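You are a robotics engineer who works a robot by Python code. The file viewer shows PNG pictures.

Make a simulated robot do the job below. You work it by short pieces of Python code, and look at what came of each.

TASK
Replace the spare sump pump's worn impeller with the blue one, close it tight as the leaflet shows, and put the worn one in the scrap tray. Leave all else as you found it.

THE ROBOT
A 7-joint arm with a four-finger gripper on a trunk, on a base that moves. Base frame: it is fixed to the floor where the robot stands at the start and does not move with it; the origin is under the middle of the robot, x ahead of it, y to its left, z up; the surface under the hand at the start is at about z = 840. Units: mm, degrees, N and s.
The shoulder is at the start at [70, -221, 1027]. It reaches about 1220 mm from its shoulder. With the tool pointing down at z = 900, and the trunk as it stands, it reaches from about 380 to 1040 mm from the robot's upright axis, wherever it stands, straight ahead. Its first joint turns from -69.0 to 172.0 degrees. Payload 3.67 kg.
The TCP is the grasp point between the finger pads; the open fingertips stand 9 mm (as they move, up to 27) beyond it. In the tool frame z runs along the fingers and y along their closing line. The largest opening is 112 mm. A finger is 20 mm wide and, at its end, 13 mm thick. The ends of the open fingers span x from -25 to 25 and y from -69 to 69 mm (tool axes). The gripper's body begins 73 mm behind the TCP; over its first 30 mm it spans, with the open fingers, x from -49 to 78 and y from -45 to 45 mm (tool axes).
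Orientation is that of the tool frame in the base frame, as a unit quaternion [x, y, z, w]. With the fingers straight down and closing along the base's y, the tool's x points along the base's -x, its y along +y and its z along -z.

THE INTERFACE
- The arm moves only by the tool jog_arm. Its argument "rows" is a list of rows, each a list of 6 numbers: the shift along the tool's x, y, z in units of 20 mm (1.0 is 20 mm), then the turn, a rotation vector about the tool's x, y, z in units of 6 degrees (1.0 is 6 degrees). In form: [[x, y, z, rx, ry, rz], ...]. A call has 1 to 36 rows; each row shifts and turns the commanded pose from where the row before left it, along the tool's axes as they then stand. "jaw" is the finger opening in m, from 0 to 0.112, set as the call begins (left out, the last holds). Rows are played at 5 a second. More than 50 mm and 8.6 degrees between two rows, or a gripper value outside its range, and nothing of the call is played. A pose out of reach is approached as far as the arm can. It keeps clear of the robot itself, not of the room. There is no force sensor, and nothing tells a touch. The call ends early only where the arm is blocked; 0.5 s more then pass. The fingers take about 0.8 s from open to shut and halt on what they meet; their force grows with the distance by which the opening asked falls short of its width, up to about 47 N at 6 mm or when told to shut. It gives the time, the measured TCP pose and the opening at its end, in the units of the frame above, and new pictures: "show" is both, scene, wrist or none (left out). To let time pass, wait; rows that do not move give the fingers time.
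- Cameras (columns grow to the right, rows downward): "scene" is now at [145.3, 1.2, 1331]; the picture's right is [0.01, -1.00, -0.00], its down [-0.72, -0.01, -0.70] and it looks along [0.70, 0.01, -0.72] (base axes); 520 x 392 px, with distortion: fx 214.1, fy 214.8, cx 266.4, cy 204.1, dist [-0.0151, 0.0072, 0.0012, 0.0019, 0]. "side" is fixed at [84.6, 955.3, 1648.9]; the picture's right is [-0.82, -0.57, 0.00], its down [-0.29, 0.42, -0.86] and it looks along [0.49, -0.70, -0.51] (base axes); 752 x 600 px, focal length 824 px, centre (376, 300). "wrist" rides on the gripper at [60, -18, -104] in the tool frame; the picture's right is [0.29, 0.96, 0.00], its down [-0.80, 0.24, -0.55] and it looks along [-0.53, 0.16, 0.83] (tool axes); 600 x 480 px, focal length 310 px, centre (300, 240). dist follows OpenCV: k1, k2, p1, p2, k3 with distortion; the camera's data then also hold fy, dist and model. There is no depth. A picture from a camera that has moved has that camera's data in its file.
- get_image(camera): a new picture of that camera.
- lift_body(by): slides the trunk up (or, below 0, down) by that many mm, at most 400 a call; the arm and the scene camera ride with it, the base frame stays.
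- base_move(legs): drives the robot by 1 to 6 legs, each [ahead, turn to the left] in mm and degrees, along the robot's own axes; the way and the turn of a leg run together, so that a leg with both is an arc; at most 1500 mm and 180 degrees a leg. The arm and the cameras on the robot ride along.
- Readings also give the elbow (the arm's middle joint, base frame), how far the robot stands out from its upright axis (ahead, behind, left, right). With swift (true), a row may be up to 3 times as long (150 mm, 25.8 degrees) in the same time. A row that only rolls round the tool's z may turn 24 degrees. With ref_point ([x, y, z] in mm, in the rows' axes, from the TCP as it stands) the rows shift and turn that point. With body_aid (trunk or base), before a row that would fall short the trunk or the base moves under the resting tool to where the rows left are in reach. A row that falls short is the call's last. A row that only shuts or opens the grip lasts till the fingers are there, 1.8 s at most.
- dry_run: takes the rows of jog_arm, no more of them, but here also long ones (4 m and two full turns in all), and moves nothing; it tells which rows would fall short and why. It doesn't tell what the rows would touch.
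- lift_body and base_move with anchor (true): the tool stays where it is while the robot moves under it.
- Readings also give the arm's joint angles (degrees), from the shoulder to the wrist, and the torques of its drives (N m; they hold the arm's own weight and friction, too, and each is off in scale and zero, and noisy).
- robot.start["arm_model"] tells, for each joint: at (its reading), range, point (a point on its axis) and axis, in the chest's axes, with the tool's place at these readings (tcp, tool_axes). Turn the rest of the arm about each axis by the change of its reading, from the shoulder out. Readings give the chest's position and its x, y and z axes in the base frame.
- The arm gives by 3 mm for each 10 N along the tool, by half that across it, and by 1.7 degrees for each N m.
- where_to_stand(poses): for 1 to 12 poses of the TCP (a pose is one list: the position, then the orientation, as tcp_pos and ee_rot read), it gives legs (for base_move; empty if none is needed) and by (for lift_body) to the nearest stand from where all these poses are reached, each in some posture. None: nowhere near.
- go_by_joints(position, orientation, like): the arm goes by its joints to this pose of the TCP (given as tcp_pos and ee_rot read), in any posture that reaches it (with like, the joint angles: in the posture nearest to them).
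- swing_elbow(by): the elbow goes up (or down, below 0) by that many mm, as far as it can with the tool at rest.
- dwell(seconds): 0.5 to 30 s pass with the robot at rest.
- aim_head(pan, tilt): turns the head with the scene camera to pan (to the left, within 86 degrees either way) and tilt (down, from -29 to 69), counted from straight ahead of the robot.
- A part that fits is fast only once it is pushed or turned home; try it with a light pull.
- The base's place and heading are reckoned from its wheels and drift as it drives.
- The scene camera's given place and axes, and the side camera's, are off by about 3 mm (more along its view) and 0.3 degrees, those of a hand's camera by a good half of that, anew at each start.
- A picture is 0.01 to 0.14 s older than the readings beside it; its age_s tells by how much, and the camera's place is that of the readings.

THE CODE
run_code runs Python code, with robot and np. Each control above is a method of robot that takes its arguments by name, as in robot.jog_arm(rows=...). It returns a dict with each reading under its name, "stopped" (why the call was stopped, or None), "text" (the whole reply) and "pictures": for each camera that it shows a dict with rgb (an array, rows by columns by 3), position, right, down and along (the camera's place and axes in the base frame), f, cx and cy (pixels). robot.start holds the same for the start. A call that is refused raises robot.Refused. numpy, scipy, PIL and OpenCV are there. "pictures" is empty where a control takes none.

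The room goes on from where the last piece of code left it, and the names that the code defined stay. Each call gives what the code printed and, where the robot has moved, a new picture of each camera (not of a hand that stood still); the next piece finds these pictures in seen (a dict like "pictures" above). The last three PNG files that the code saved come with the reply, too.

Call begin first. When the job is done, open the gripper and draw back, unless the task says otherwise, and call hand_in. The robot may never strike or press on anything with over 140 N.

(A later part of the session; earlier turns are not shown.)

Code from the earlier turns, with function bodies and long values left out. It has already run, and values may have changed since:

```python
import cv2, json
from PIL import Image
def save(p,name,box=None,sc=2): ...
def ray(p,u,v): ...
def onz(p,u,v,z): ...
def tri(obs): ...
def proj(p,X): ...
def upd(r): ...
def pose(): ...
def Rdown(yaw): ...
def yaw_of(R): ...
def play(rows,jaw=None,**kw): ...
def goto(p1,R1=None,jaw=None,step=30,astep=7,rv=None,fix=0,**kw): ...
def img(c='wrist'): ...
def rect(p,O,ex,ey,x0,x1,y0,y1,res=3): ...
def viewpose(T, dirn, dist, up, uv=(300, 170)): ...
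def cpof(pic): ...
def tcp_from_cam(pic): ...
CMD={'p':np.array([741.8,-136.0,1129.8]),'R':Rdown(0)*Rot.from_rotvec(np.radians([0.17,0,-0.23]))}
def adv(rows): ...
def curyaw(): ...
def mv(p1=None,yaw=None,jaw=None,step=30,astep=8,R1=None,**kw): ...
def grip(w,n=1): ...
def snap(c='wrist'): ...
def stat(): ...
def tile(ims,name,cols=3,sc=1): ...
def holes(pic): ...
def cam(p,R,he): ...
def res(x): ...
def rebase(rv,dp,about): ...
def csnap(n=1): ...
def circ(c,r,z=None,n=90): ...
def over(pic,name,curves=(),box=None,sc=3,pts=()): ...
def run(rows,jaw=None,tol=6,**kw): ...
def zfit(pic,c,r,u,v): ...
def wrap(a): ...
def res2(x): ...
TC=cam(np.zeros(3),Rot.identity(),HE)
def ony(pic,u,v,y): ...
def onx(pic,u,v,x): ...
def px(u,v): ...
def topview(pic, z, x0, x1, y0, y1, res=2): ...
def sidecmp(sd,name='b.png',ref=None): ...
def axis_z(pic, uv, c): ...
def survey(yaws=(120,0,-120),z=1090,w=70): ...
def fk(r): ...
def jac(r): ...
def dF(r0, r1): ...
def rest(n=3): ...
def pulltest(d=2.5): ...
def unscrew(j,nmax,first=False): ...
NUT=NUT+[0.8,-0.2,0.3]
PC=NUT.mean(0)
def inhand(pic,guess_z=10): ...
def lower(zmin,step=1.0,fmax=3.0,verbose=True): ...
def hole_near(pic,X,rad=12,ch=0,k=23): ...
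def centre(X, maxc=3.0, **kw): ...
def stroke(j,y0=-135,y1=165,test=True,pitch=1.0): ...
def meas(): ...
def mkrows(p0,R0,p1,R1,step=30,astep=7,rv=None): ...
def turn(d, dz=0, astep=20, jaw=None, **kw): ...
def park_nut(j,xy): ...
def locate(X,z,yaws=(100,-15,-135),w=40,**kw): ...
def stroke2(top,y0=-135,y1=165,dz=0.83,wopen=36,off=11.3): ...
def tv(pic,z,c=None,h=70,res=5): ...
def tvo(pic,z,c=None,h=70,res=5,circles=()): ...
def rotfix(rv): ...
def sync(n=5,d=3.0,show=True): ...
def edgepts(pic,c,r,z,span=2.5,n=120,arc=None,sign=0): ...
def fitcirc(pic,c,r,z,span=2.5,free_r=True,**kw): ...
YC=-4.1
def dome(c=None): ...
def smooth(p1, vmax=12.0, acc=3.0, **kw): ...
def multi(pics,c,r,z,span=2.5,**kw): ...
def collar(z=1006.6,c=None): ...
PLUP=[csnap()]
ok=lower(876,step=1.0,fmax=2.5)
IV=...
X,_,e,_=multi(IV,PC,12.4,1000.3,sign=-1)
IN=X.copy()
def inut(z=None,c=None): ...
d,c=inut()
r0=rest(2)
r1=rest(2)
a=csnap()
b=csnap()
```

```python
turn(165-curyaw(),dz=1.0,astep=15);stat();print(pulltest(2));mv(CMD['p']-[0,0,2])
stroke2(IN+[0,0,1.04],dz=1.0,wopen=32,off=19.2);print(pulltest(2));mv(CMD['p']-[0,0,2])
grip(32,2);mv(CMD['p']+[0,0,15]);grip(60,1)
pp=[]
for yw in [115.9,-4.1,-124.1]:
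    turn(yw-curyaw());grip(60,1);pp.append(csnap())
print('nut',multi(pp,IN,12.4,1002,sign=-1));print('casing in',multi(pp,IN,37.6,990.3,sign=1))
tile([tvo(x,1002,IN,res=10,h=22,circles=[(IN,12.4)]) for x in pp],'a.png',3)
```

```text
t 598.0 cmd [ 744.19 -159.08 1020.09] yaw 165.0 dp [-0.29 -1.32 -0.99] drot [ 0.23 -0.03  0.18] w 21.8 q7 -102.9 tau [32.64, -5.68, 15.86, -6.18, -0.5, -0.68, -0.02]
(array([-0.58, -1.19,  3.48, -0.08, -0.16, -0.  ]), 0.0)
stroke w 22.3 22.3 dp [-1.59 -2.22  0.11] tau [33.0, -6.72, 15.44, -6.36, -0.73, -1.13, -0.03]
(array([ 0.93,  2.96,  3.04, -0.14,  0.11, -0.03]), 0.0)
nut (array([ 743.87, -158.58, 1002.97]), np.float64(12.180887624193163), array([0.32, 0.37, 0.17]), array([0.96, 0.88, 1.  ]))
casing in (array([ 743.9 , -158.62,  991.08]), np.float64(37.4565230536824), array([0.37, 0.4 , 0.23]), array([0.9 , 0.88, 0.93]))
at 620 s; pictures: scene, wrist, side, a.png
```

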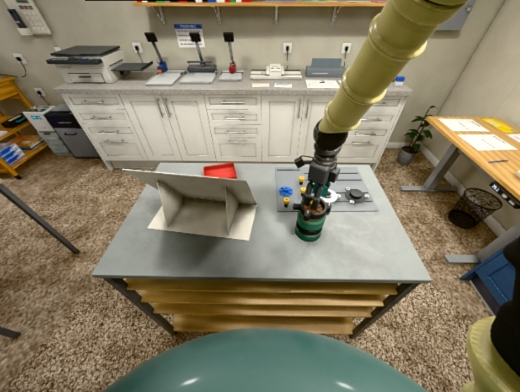

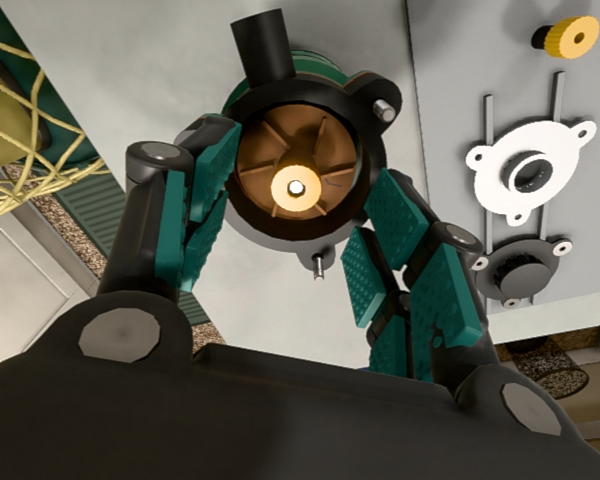

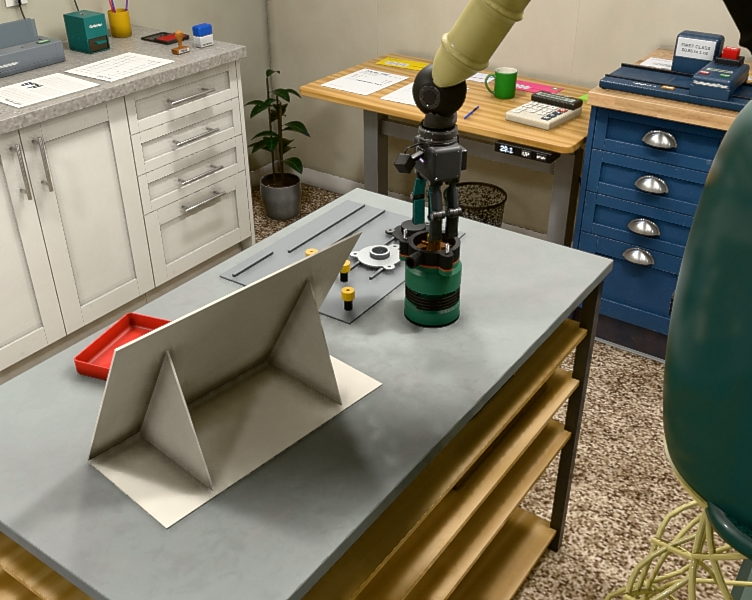

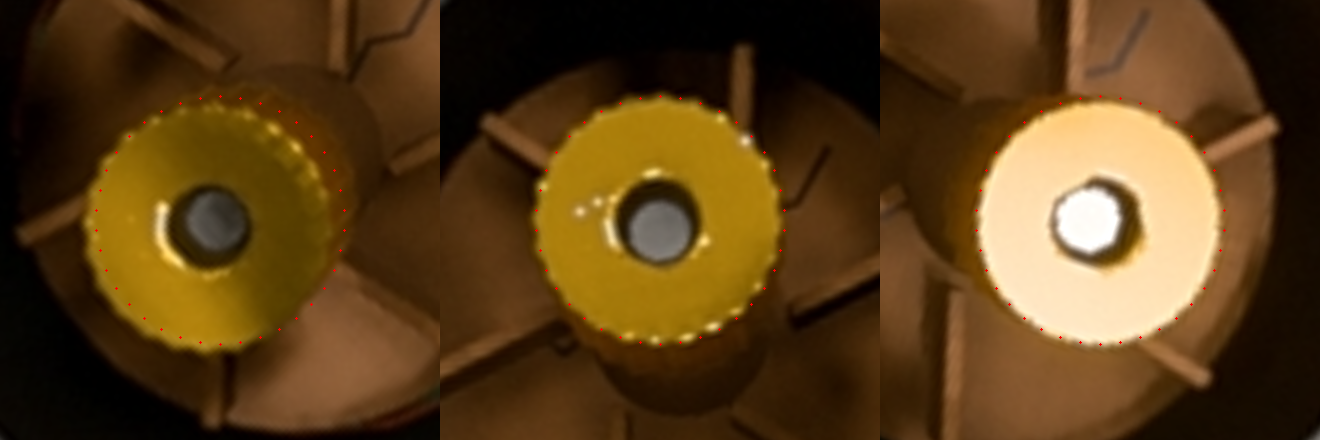

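```python
IN2=np.array([743.9,-158.8,1000.3]);nT=600
grip(32,2)
for i in range(4):
    stroke2(IN2+[0,0,nT/360*1.25],dz=1.0,wopen=32,off=19.5);nT+=300
    F,dz=pulltest(2.5);print(nT,F,dz)
    if dz>1.0 and F[2]<2.5: print('free');break
    mv(CMD['p']-[0,0,2.5])
```

```text
stroke w 21.9 21.9 dp [-1.49 -1.32  0.41] tau [31.91, -6.37, 15.41, -4.24, 0.0, -1.04, -0.06]
900 [-0.09 -0.36  3.44 -0.15  0.19  0.04] 0.0
stroke w 22.1 22.1 dp [-1.99 -2.22  1.01] tau [30.47, -8.04, 15.55, -4.4, 0.12, 0.28, 0.09]
1200 [-3.48 -4.1   4.94 -0.08  0.08  0.13] 0.0
stroke w 21.9 21.9 dp [-0.29 -2.22 -0.39] tau [32.02, -7.94, 15.16, -4.4, -0.19, -0.23, 0.02]
1500 [-0.84  0.29  0.52  0.06  0.09  0.06] 3.5
free
at 654 s; pictures: scene, wrist, side
```

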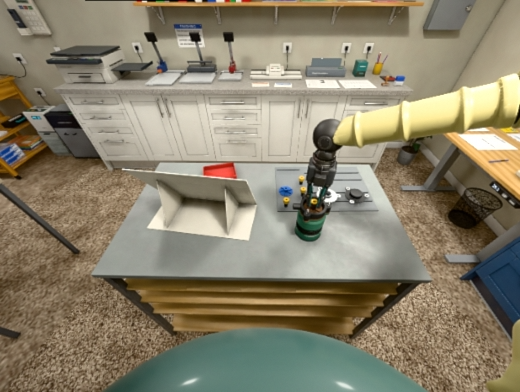

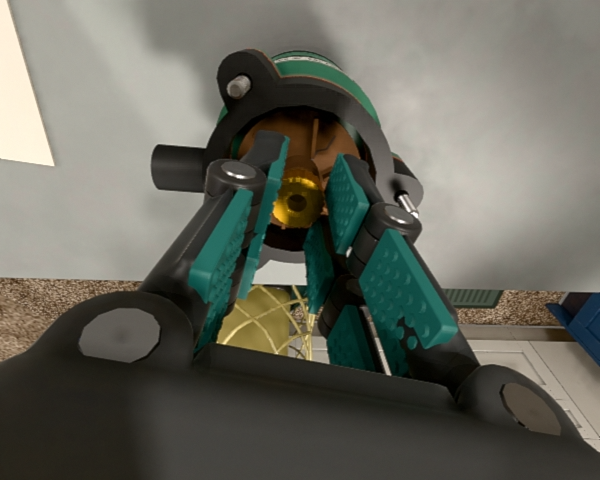

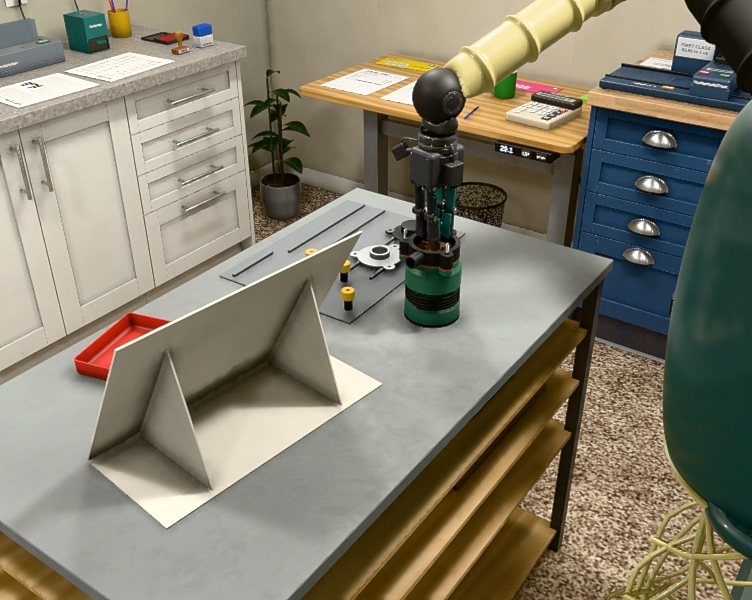

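```python
ok=True
for d in [2.5,3]:
    F,dz=pulltest(d);print(F,dz)
    if F[2]>3.5: ok=False;break
def inhand_circ(pic,r,z,sign=-1,span=3):
    t=dict(TC,rgb=pic['rgb']);f=fitcirc(t,[0,0],r,z,span=span,free_r=False,sign=sign)
    return axis_z(t,proj(t,[f[0],f[1],z]),np.zeros(3)),f
if ok:
    mv(CMD['p']+[0,0,40],step=12);a=csnap();print(inhand_circ(a,12.4,19.5))
    mv(CMD['p']+[0,0,20]);turn(-curyaw());mv([1050,-85,1070],0);mv([1050,-85,890]);a=csnap();print(inhand_circ(a,12.4,19.5))
    mv([1050,-85,879],step=6)
    ok=lower(866,fmax=2.5);print(ok)
    if ok:
        mv(CMD['p']+[0,0,1.2]);INP=CMD['p'].copy();grip(24,2);grip(34,2)
        mv(CMD['p']+[0,0,25],step=10);grip(60,2);a=csnap();print(fitcirc(a,INP,12.4,INP[2]-19.5,sign=0))
        mv(CMD['p']*[1,1,0]+[0,0,1070])
        save(a,'a.png',(180,60,420,300),3)
```

```text
[ 1.02  1.24 -0.57 -0.22  0.17 -0.04] 1.400000000000091
[-0.08  0.78  0.46 -0.08 -0.03 -0.03] 3.599999999999909
((np.float64(18.462330818193877), array([0.25, 0.84])), array([-0.26,  0.99, 12.4 ,  0.62]))
((np.float64(17.010067791106934), array([0.37, 1.23])), array([-0.85,  1.6 , 12.4 ,  0.6 ]))
  z 878.0 meas 878.5 F [ 0.31  0.4  -0.  ]
  z 877.0 meas 876.4 F [ 0.27 -0.38 -0.68]
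  z 876.0 meas 874.7 F [ 0.18  0.06 -0.48]
  z 875.0 meas 874.7 F [ 0.26  0.02 -1.07]
  z 874.0 meas 874.7 F [ 0.68  1.72 -3.31]
True
[1050.42  -85.52   12.16    0.58]
at 676 s; pictures: scene, wrist, side, a.png
```

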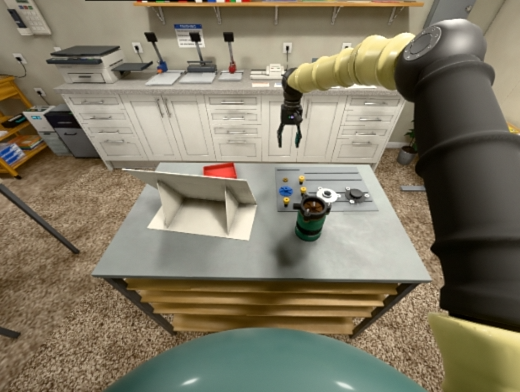

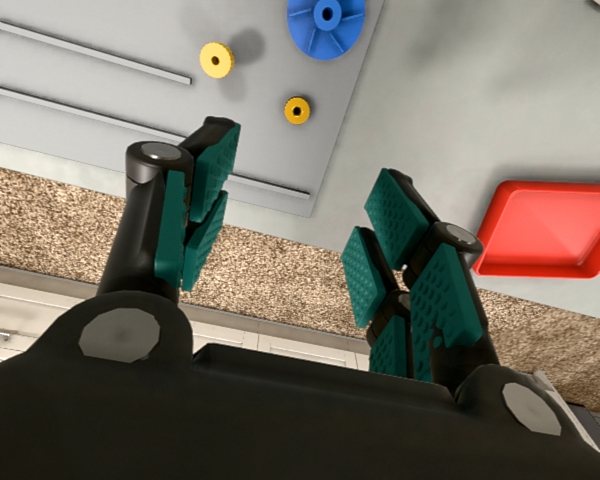

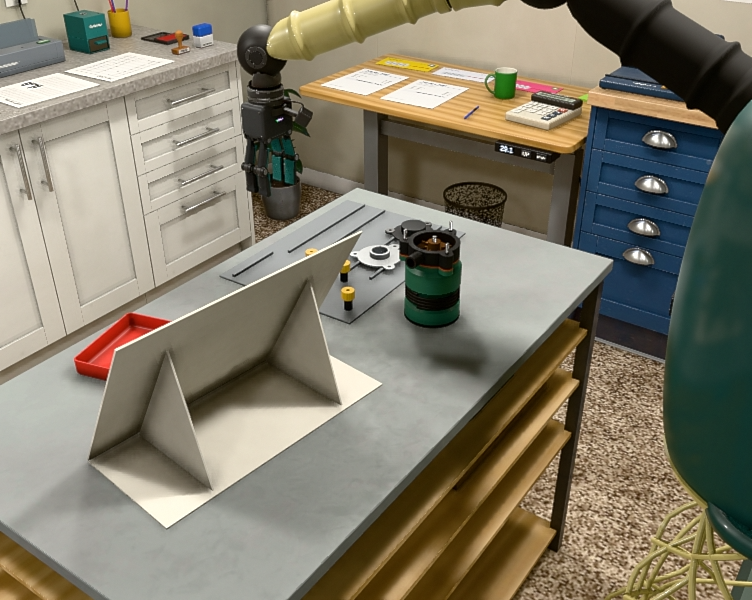

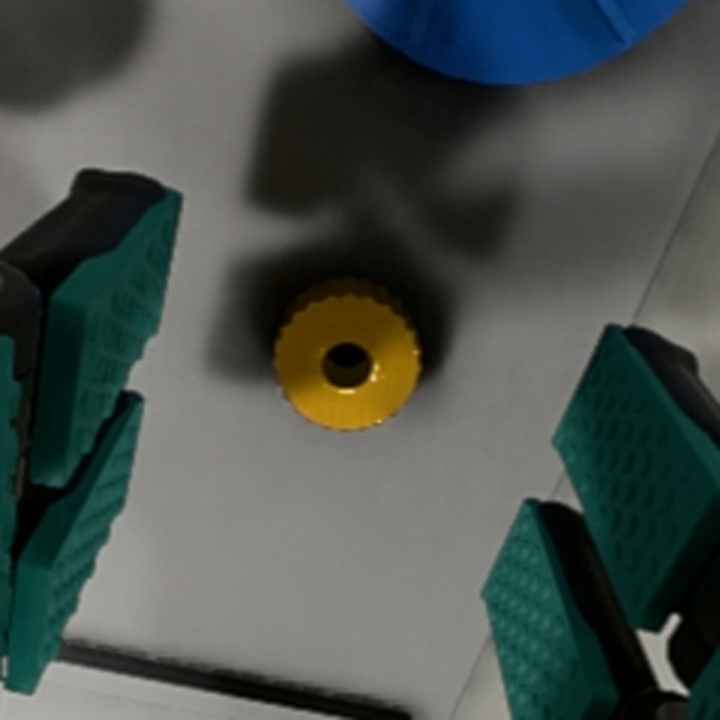

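```python
mv([744,-159,1070]);grip(90,1);mv([744,-159,1030],YC)
HV=[]
for yw in [-124.1,115.9,-4.1]:
    turn(yw-curyaw());grip(90,2);HV.append(csnap());stat()
print('casing in',multi(HV,IN2,37.6,990.3,sign=1))
print('hub',multi(HV,IN2,11,990.5,span=2))
print('shaft',multi(HV,IN2,3.3,999,span=1.2,sign=-1))
tile([tvo(x,990.5,IN2,res=10,h=22,circles=[(IN2,11)]) for x in HV],'a.png',3)
```

```text
t 682.7 cmd [ 743.99 -158.98 1029.99] yaw -124.1 dp [ 0.51 -2.22 -0.49] drot [0.3  0.16 0.15] w 89.7 q7 130.9 tau [30.04, 6.24, 1.14, -8.78, 0.13, -0.16, -0.09]
t 685.9 cmd [ 743.99 -158.98 1029.99] yaw 115.9 dp [ 0.71 -2.72 -0.69] drot [0.06 0.1  0.09] w 89.7 q7 -56.1 tau [31.48, -9.0, 14.0, -4.68, 0.26, -0.13, 0.0]
t 688.2 cmd [ 743.99 -158.98 1029.99] yaw -4.1 dp [-1.89 -1.82 -0.39] drot [-0.22  0.24 -0.14] w 89.7 q7 50.7 tau [31.2, -3.64, 9.61, -7.05, 0.3, -0.37, -0.08]
casing in (array([ 743.7 , -158.82,  991.85]), np.float64(37.40233348166534), array([0.2 , 0.23, 0.15]), array([0.93, 0.95, 0.9 ]))
hub (array([ 743.62, -158.81,  992.06]), np.float64(11.100644778999936), array([0.19, 0.25, 0.13]), array([0.99, 0.99, 0.98]))
shaft (array([ 743.9 , -159.08, 1000.43]), np.float64(3.021753429512158), array([0.09, 0.36, 0.4 ]), array([1.  , 0.94, 1.  ]))
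at 688 s; pictures: scene, wrist, side, a.png
```

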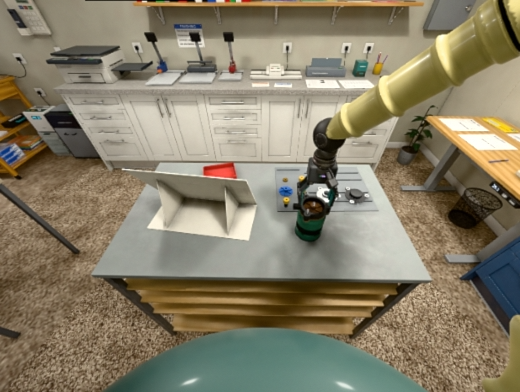

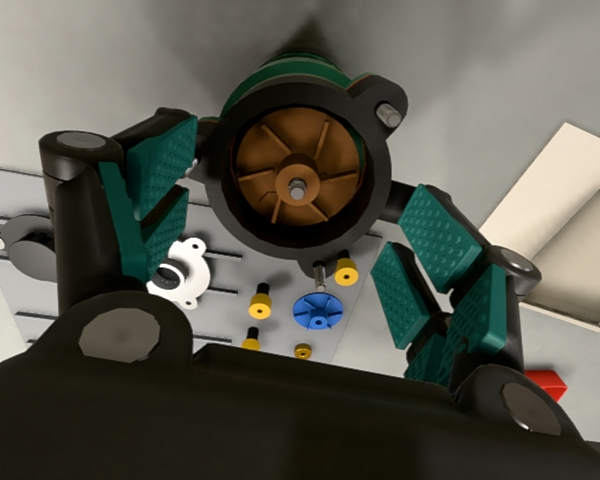

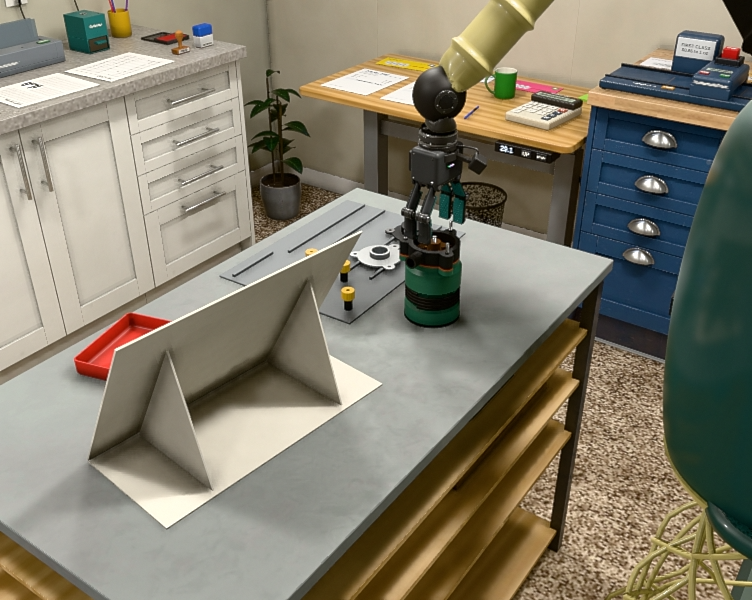

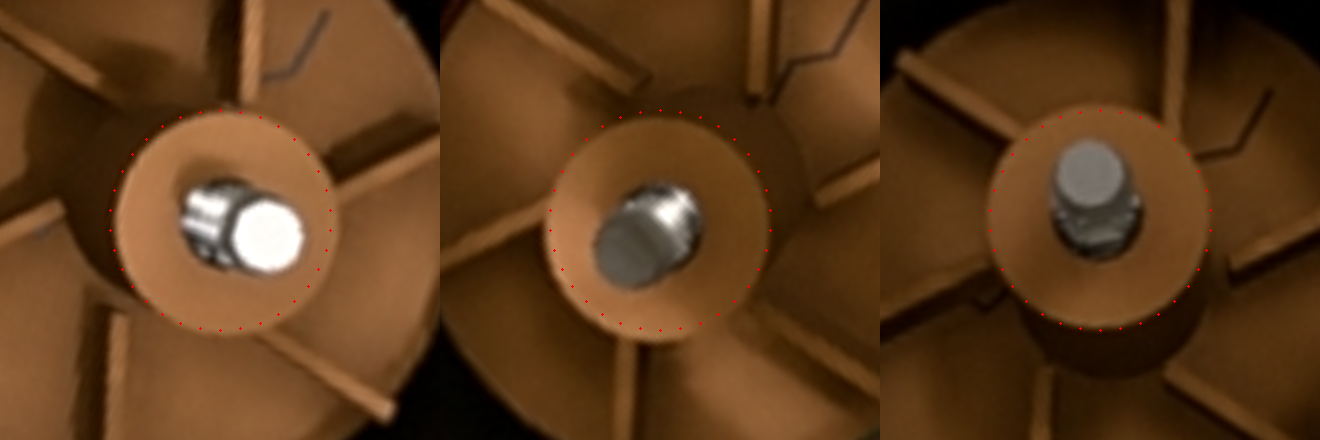

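```python
ZH=991.6
grip(27,3)
def hub(z,c=None,r=11.1,span=2.5):
    c=c or csnap();return fitcirc(c,CMD['p'],r,z,span=span,free_r=False),c
d,c=hub(ZH);print(d,CMD['p'])
mv([d[0],d[1],1021],YC,step=5);grip(27,1);d,c=hub(ZH);print(d,CMD['p'],fitcirc(c,CMD['p'],37.5,ZH,sign=1,free_r=False))
mv([d[0],d[1],1020]);
hit=lower(1010.5,step=1.5,fmax=2.5);print(hit)
d,c=hub(ZH);print(d,CMD['p']);stat()
over(c,'a.png',[circ(d,11.1,ZH)],box=(180,60,420,300),sc=4);sidecmp(snap('side'))
```

```text
[ 743.62 -158.75   11.1     0.89] [ 743.99 -158.98 1029.99]
[ 743.7  -158.34   11.1     0.93] [ 743.59 -158.78 1020.99] [ 743.69 -158.42   37.5     0.9 ]
  z 1018.5 meas 1018.7 F [ 0.03 -0.09 -0.83]
  z 1017.0 meas 1019.1 F [ 0.1  -0.14 -0.84]
  z 1015.5 meas 1015.2 F [-0.35 -0.96  0.49]
  z 1014.0 meas 1014.3 F [-0.18  0.49  0.28]
  z 1012.5 meas 1012.4 F [-0.39 -0.65 -0.58]
  z 1011.0 meas 1011.4 F [-0.27 -0.41  0.67]
  z 1010.5 meas 1010.7 F [ 0.87  0.32 -0.49]
False
[ 743.16 -158.52   11.1     0.93] [ 743.69 -158.38 1010.49]
t 698.0 cmd [ 743.69 -158.38 1010.49] yaw -4.1 dp [-1.29 -1.82  0.21] drot [-0.11  0.12 -0.03] w 26.4 q7 51.7 tau [30.75, -4.63, 9.56, -7.58, 0.09, -0.33, -0.03]
at 698 s; pictures: scene, wrist, side, a.png, b.png
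```

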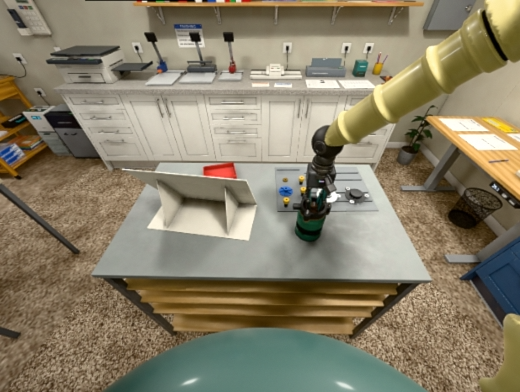

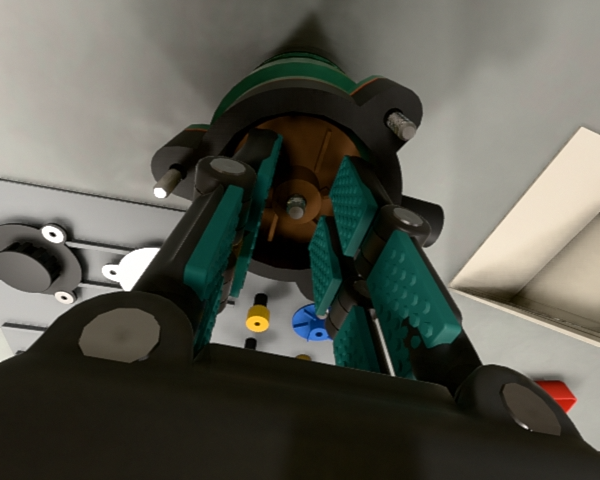

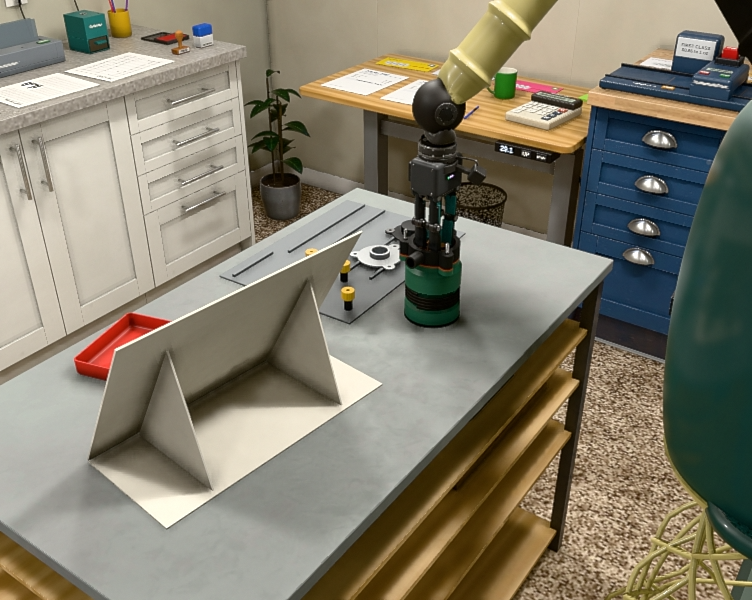

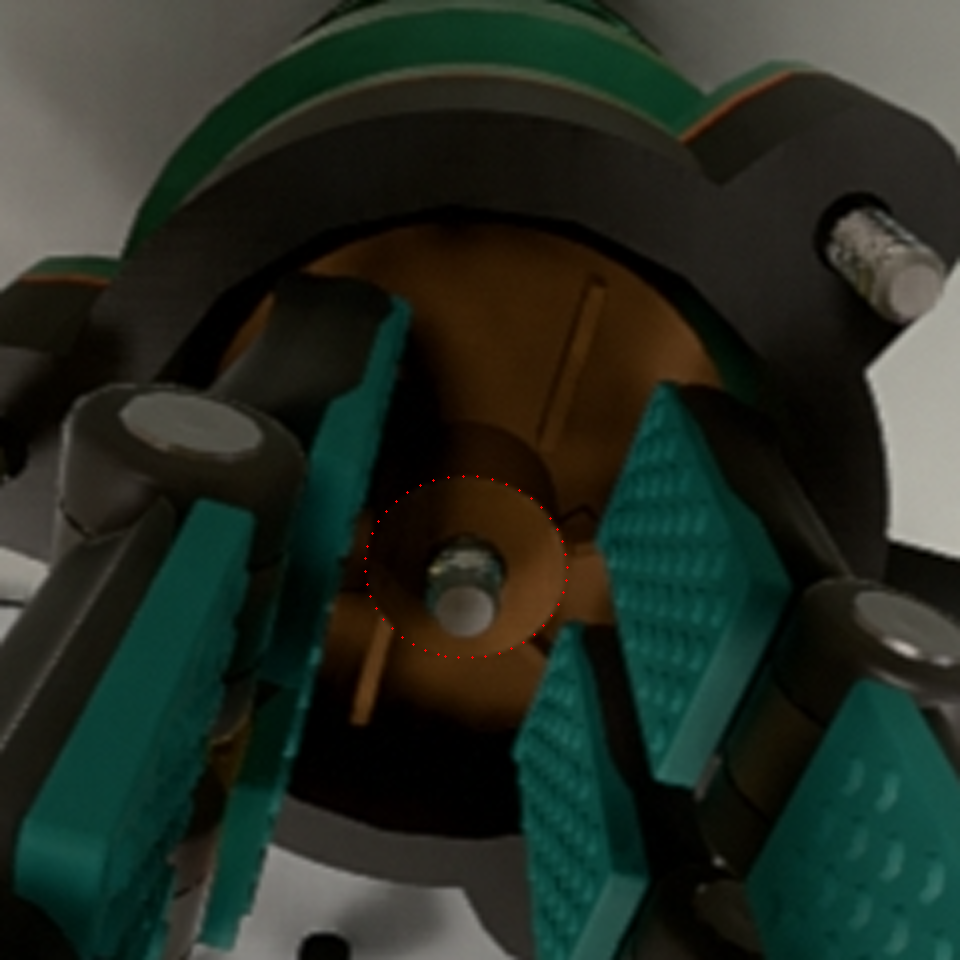

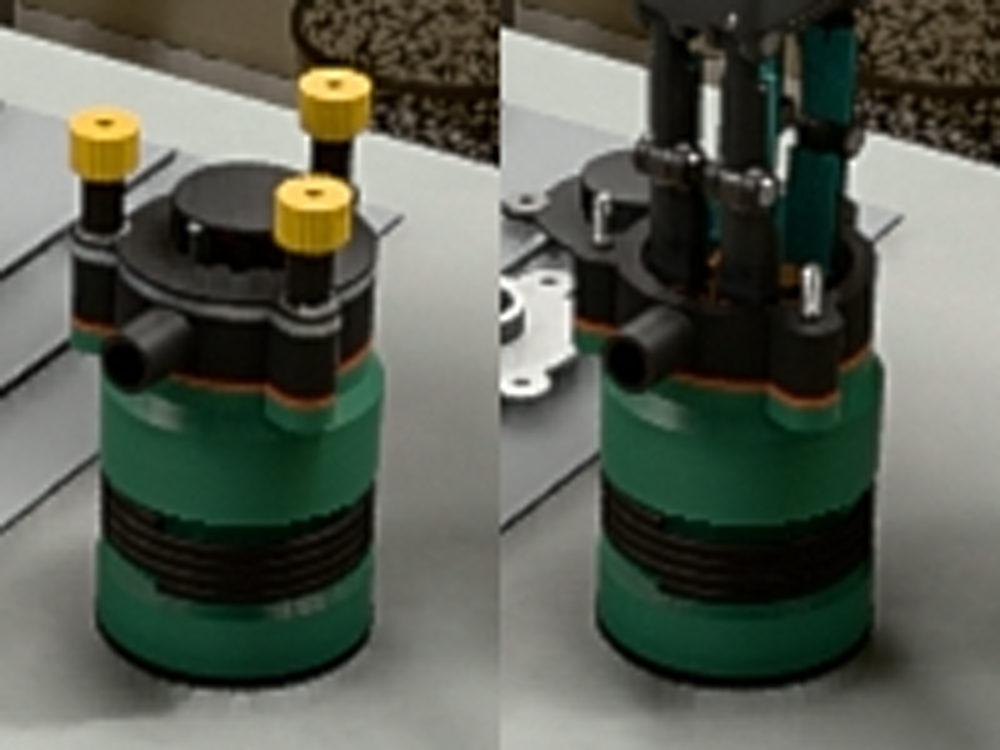

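```python
mv(CMD['p']+[-0.3,0,0]);r0=rest(2);grip(0,2);r1=rest(2);print(dF(r0,r1));stat()
WUP=[csnap()]
for i in range(14):
    mv(CMD['p']+[0,0,2.5]);r=rest(1);F=dF(r0,r);print(round(CMD['p'][2],1),r['tcp_pos'],r['gripper_width'],F);WUP.append(csnap())
    if F[2]>7: break
tile([cv2.resize(c['rgb'][50:320,200:440],None,fx=2,fy=2,interpolation=cv2.INTER_CUBIC) for c in [WUP[0],WUP[4],WUP[8]]+WUP[-3:]] if len(WUP)>8 else [WUP[-1]],'a.png',3)
sidecmp(snap('side'))
```

```text
[ 0.61  0.76 -0.62 -0.01  0.12  0.03]
t 700.5 cmd [ 743.39 -158.38 1010.49] yaw -4.1 dp [-0.59 -2.42 -1.39] drot [-0.11  0.23 -0.03] w 18.1 q7 51.7 tau [30.82, -3.66, 10.08, -7.09, 0.25, -0.26, -0.14]
1013.0 [743.8, -159.4, 1013.1] 18.1 [-0.76  2.69 -1.36  0.15 -0.08 -0.03]
1015.5 [742.8, -159.3, 1014.3] 18.1 [ 0.5   3.82 -1.08 -0.19  0.06 -0.01]
1018.0 [742.4, -159.9, 1017.0] 18.1 [ 0.72  0.89 -1.6  -0.13  0.29  0.04]
1020.5 [741.9, -159.0, 1020.8] 18.1 [ 1.42  0.98 -2.21 -0.05  0.08  0.  ]
1023.0 [743.5, -160.0, 1021.5] 18.1 [ 1.95  1.47 -0.37  0.17  0.12 -0.02]
1025.5 [742.7, -159.3, 1025.2] 18.1 [ 0.89  3.05 -2.45 -0.15 -0.02 -0.06]
1028.0 [742.6, -160.2, 1028.1] 18.1 [ 1.29  0.42 -0.9  -0.11  0.2   0.  ]
1030.5 [743.1, -160.0, 1029.4] 18.1 [ 1.96  0.23 -0.79 -0.13  0.35  0.03]
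1033.0 [743.0, -159.1, 1031.4] 18.1 [ 1.42  0.56 -1.91  0.05  0.19  0.05]
1035.5 [743.9, -159.8, 1034.6] 18.1 [ 1.29  1.39 -2.11 -0.31  0.   -0.12]
1038.0 [741.5, -159.9, 1038.0] 18.1 [ 0.87  0.25 -0.88  0.09  0.1   0.12]
1040.5 [742.3, -159.4, 1041.0] 18.1 [ 1.27  0.84  0.06 -0.24  0.1   0.07]
1043.0 [743.9, -160.7, 1044.2] 18.1 [ 1.91  0.78 -1.88 -0.31  0.35 -0.07]
1045.5 [742.2, -160.5, 1045.5] 18.1 [ 1.64  0.9  -1.91 -0.16  0.08 -0.03]
at 713 s; pictures: scene, wrist, side, a.png, b.png
```

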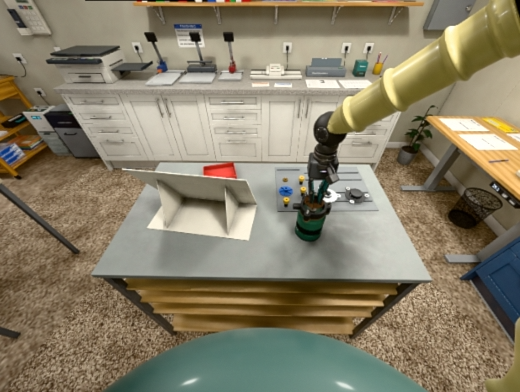

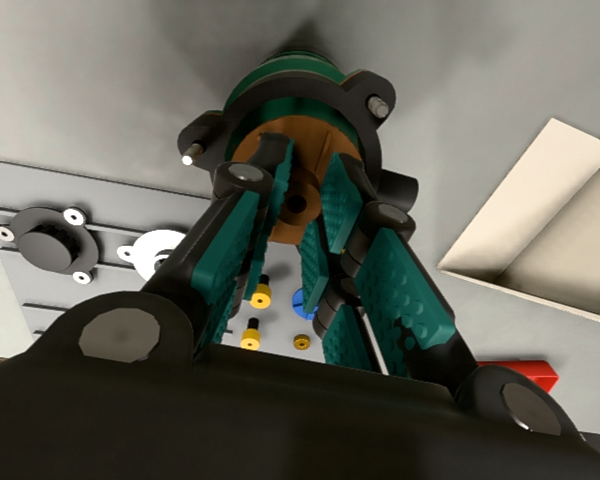

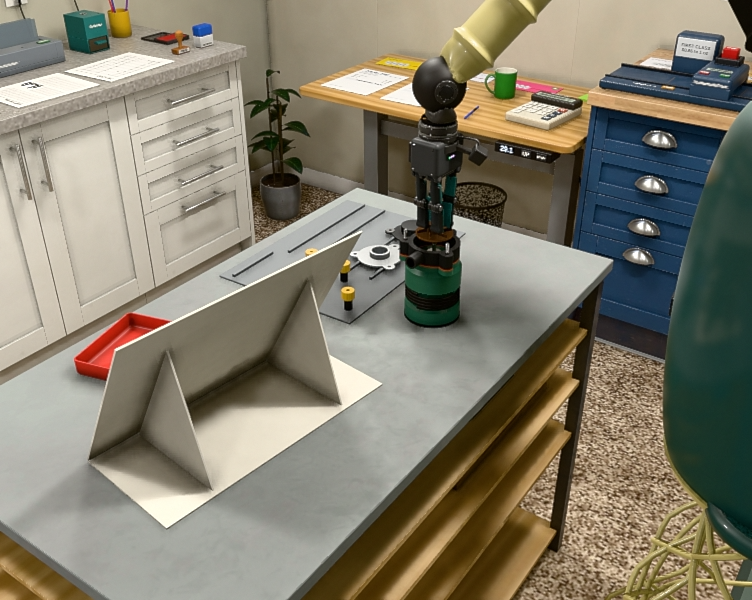

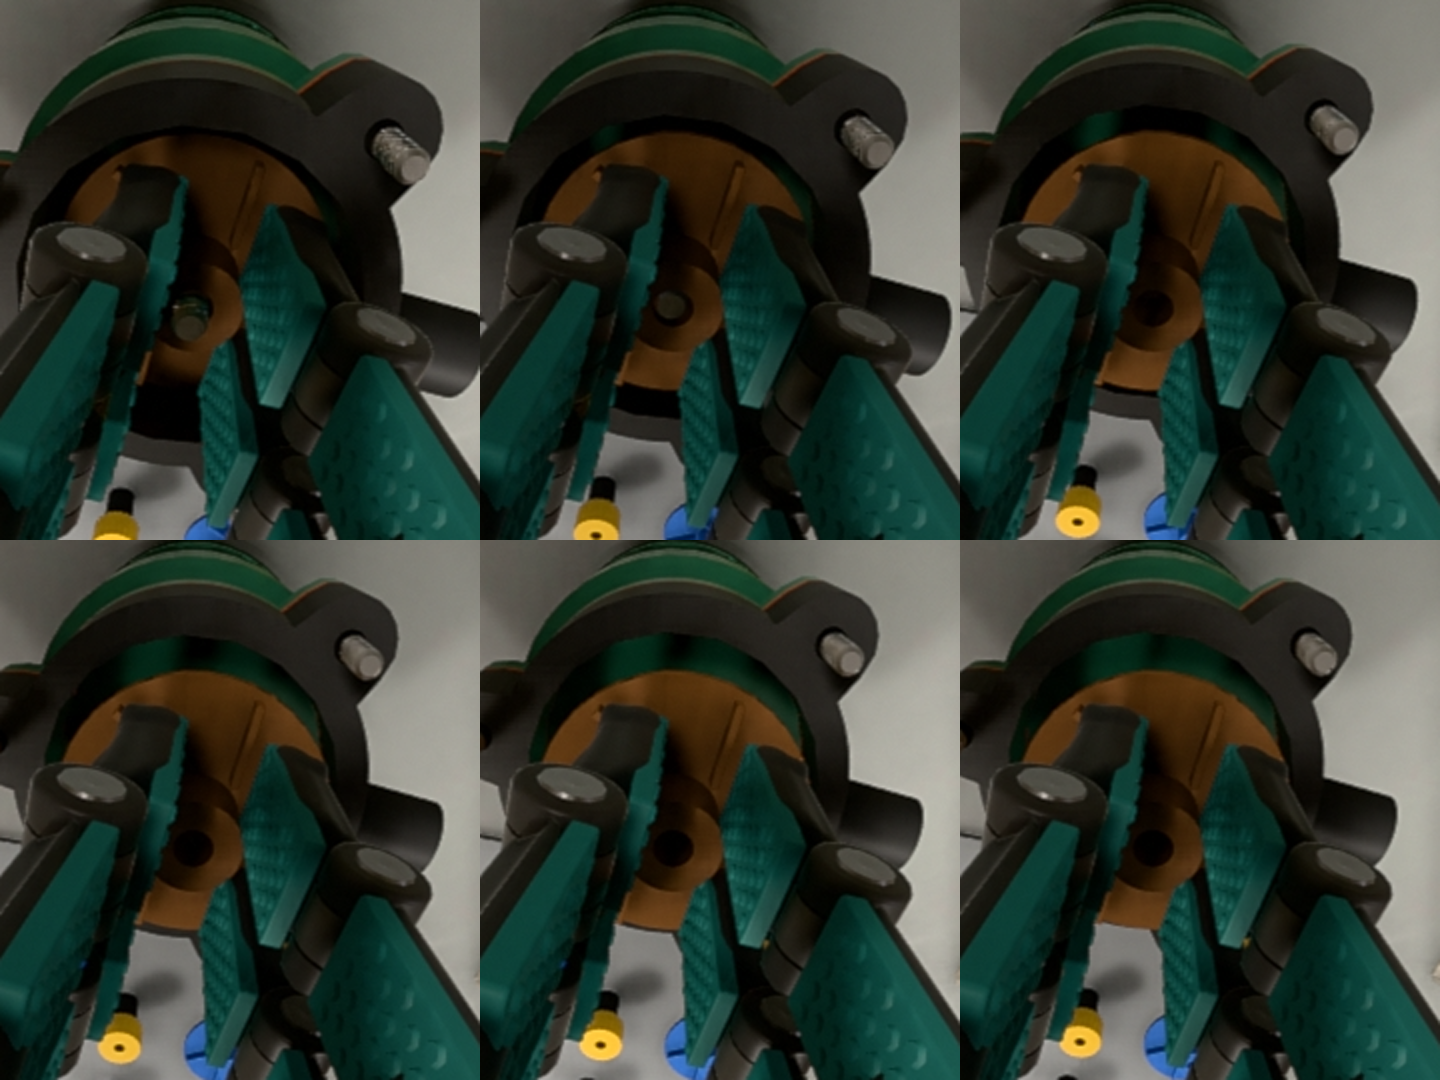

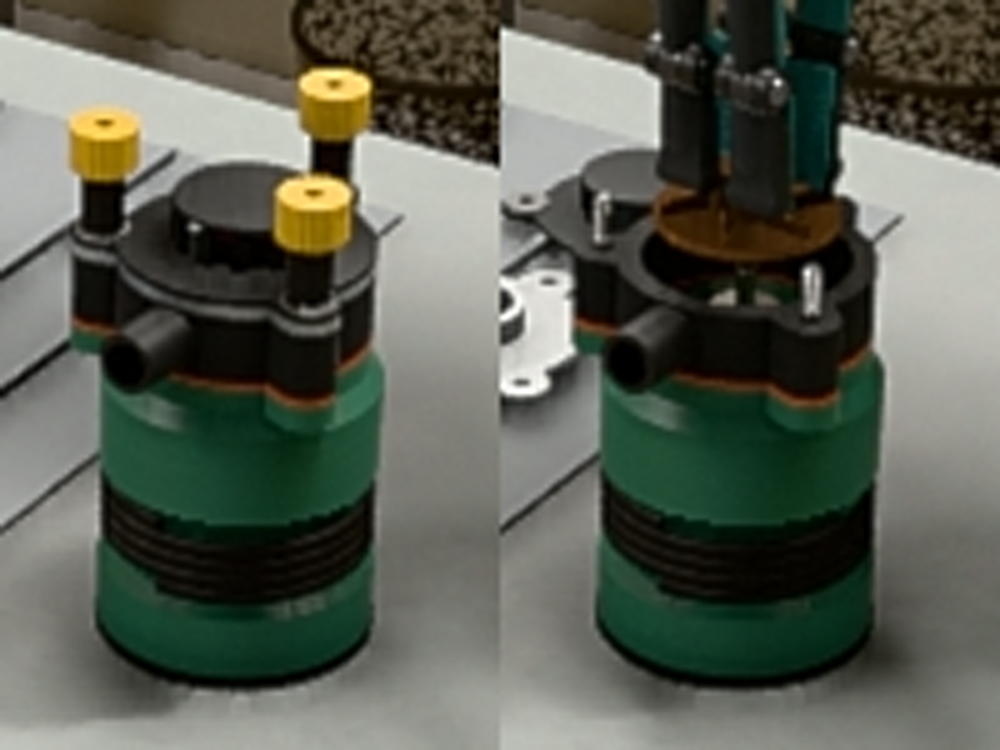

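```python
mv(CMD['p']+[0,0,25],step=12);mv([770,-345,1070]);mv([770,-345,895]);mv([770,-345,887],step=4)
ok=lower(872,fmax=2.5);print(ok)
if ok:
    mv(CMD['p']+[0,0,1.2]);WP=CMD['p'].copy();grip(21,2);grip(32,2)
    mv(CMD['p']+[0,0,25],step=10);grip(90,2);a=csnap();print(fitcirc(a,WP,11.1,WP[2]-19))
    mv(CMD['p']*[1,1,0]+[0,0,1060]);mv([743.5,-158.7,1060]);mv([743.5,-158.7,1030],YC)
    EV=[]
    for yw in [-124.1,115.9,-4.1]:
        turn(yw-curyaw());grip(90,2);EV.append(csnap())
    print('casing in',multi(EV,IN2,37.6,991.3,sign=1))
    print('shaft',multi(EV,IN2,3.2,1000,span=1.2,sign=-1))
    print('spacer',multi(EV,IN2,12.5,971,span=2.5,sign=-1))
    save(EV[-1],'b.png',(170,50,450,300),4)
```

```text
z 886.0 meas 885.5 F [-1.01 -0.76  0.81]
  z 885.0 meas 884.3 F [-0.08 -0.67  0.45]
  z 884.0 meas 884.3 F [-0.62 -1.13  0.38]
  z 883.0 meas 883.4 F [-1.39 -0.12  0.58]
  z 882.0 meas 883.2 F [ 0.12 -0.66  0.31]
  z 881.0 meas 881.4 F [ 0.93 -0.47  0.18]
  z 880.0 meas 880.3 F [ 0.37 -0.24  0.66]
  z 879.0 meas 879.8 F [ 0.27 -0.53 -2.38]
  z 878.0 meas 879.8 F [ 0.23  0.02 -2.17]
  z 877.0 meas 879.8 F [ 0.87 -0.94 -5.71]
True
[ 769.8  -345.02   11.21    0.99]
casing in (array([ 744.01, -159.4 ,  989.78]), np.float64(37.811404341296615), array([0.17, 0.43, 0.57]), array([0.93, 0.91, 0.93]))
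shaft (array([ 744.02, -159.46,  999.42]), np.float64(3.156661632092076), array([0.21, 0.34, 0.51]), array([1.  , 0.96, 1.  ]))
spacer (array([ 744.02, -159.44,  969.8 ]), np.float64(12.841141824735558), array([0.26, 0.39, 0.62]), array([1., 1., 1.]))
at 743 s; pictures: scene, wrist, side, b.png
```

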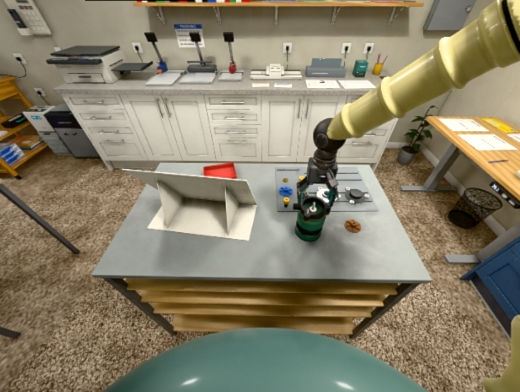

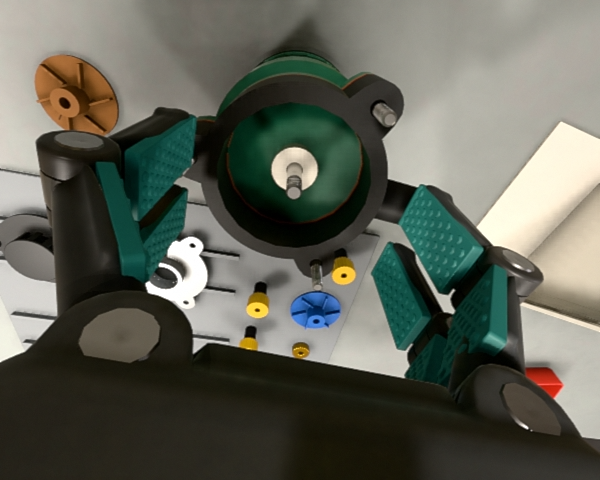

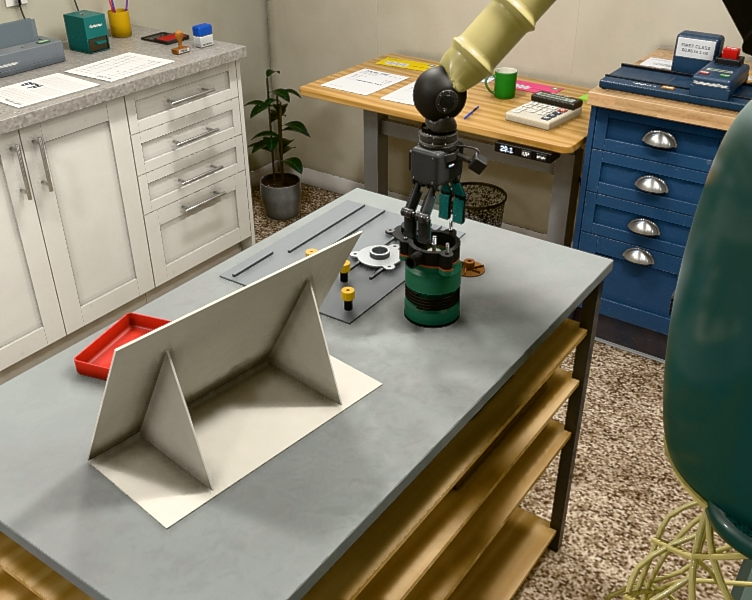

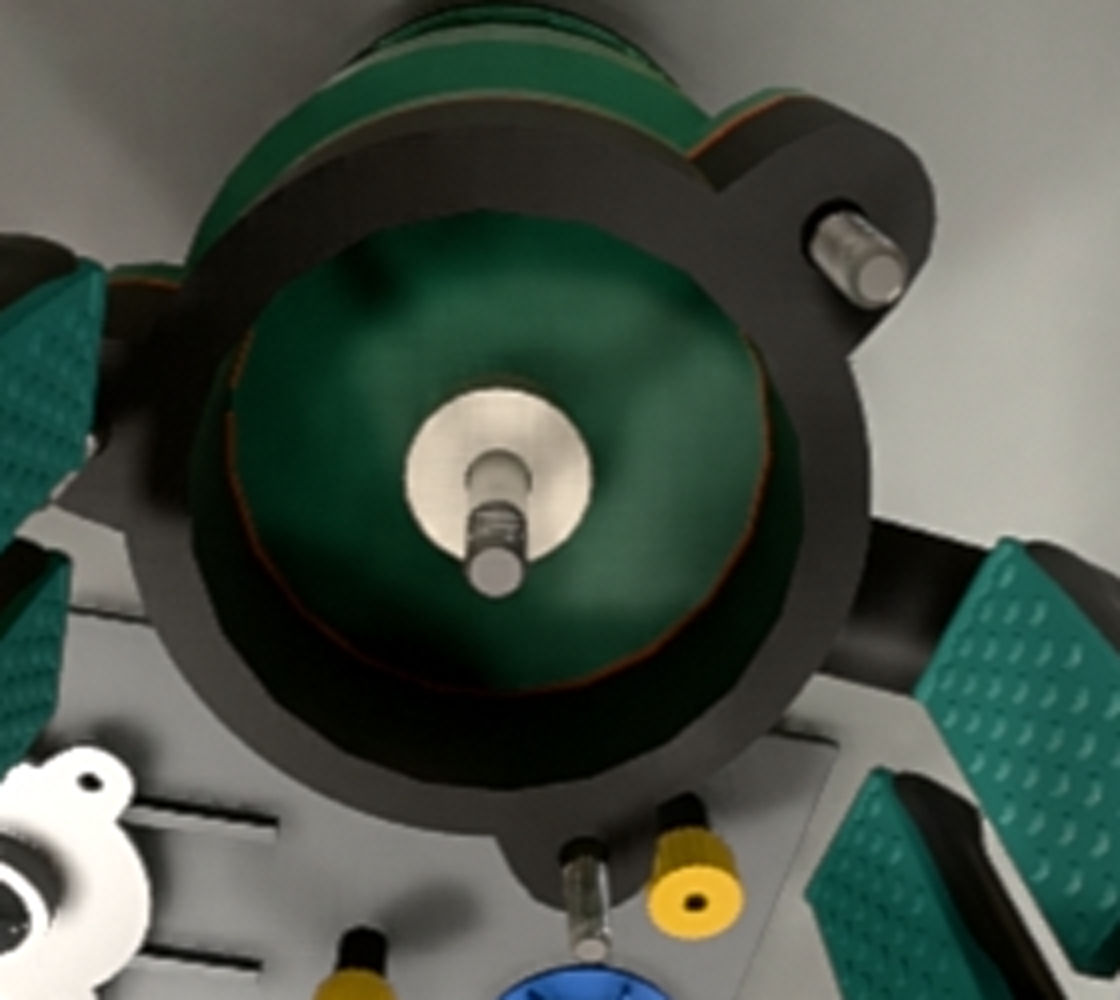

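```python
mv([743.5,-158.7,1070]);mv([975,-82,1070],0);mv([975,-82,935],jaw=70)
BV=[]
for yw in [90,0]:
    turn(yw-curyaw());grip(70,2);BV.append(csnap())
B0=np.array([975,-82,865.])
uvs=[hole_near(c,B0,rad=16,ch=2) for c in BV];print(uvs)
B,e=tri([(c,*uv) for c,uv in zip(BV,uvs)]);print(B,e)
print('hub',multi(BV,B,11.1,B[2],span=1.5));print('disc',multi(BV,B,33.5,B[2]-17,span=2))
tile([tvo(x,B[2],B,res=7,h=45,circles=[(B,11.1)]) for x in BV],'a.png',2)
```

```text
[(np.float64(303.87081530046413), np.float64(163.7397944303199)), (np.float64(298.1967055767853), np.float64(155.80295521675183))]
[971.09 -82.55 862.93] [0.16 0.16]
hub (array([971.12, -82.46, 863.16]), np.float64(11.27704503256084), array([0.05, 0.05]), array([0.99, 0.84]))
disc (array([971.24, -82.69, 845.38]), np.float64(33.659797990321636), array([0.09, 0.09]), array([0.82, 0.89]))
at 751 s; pictures: scene, wrist, side, a.png
```

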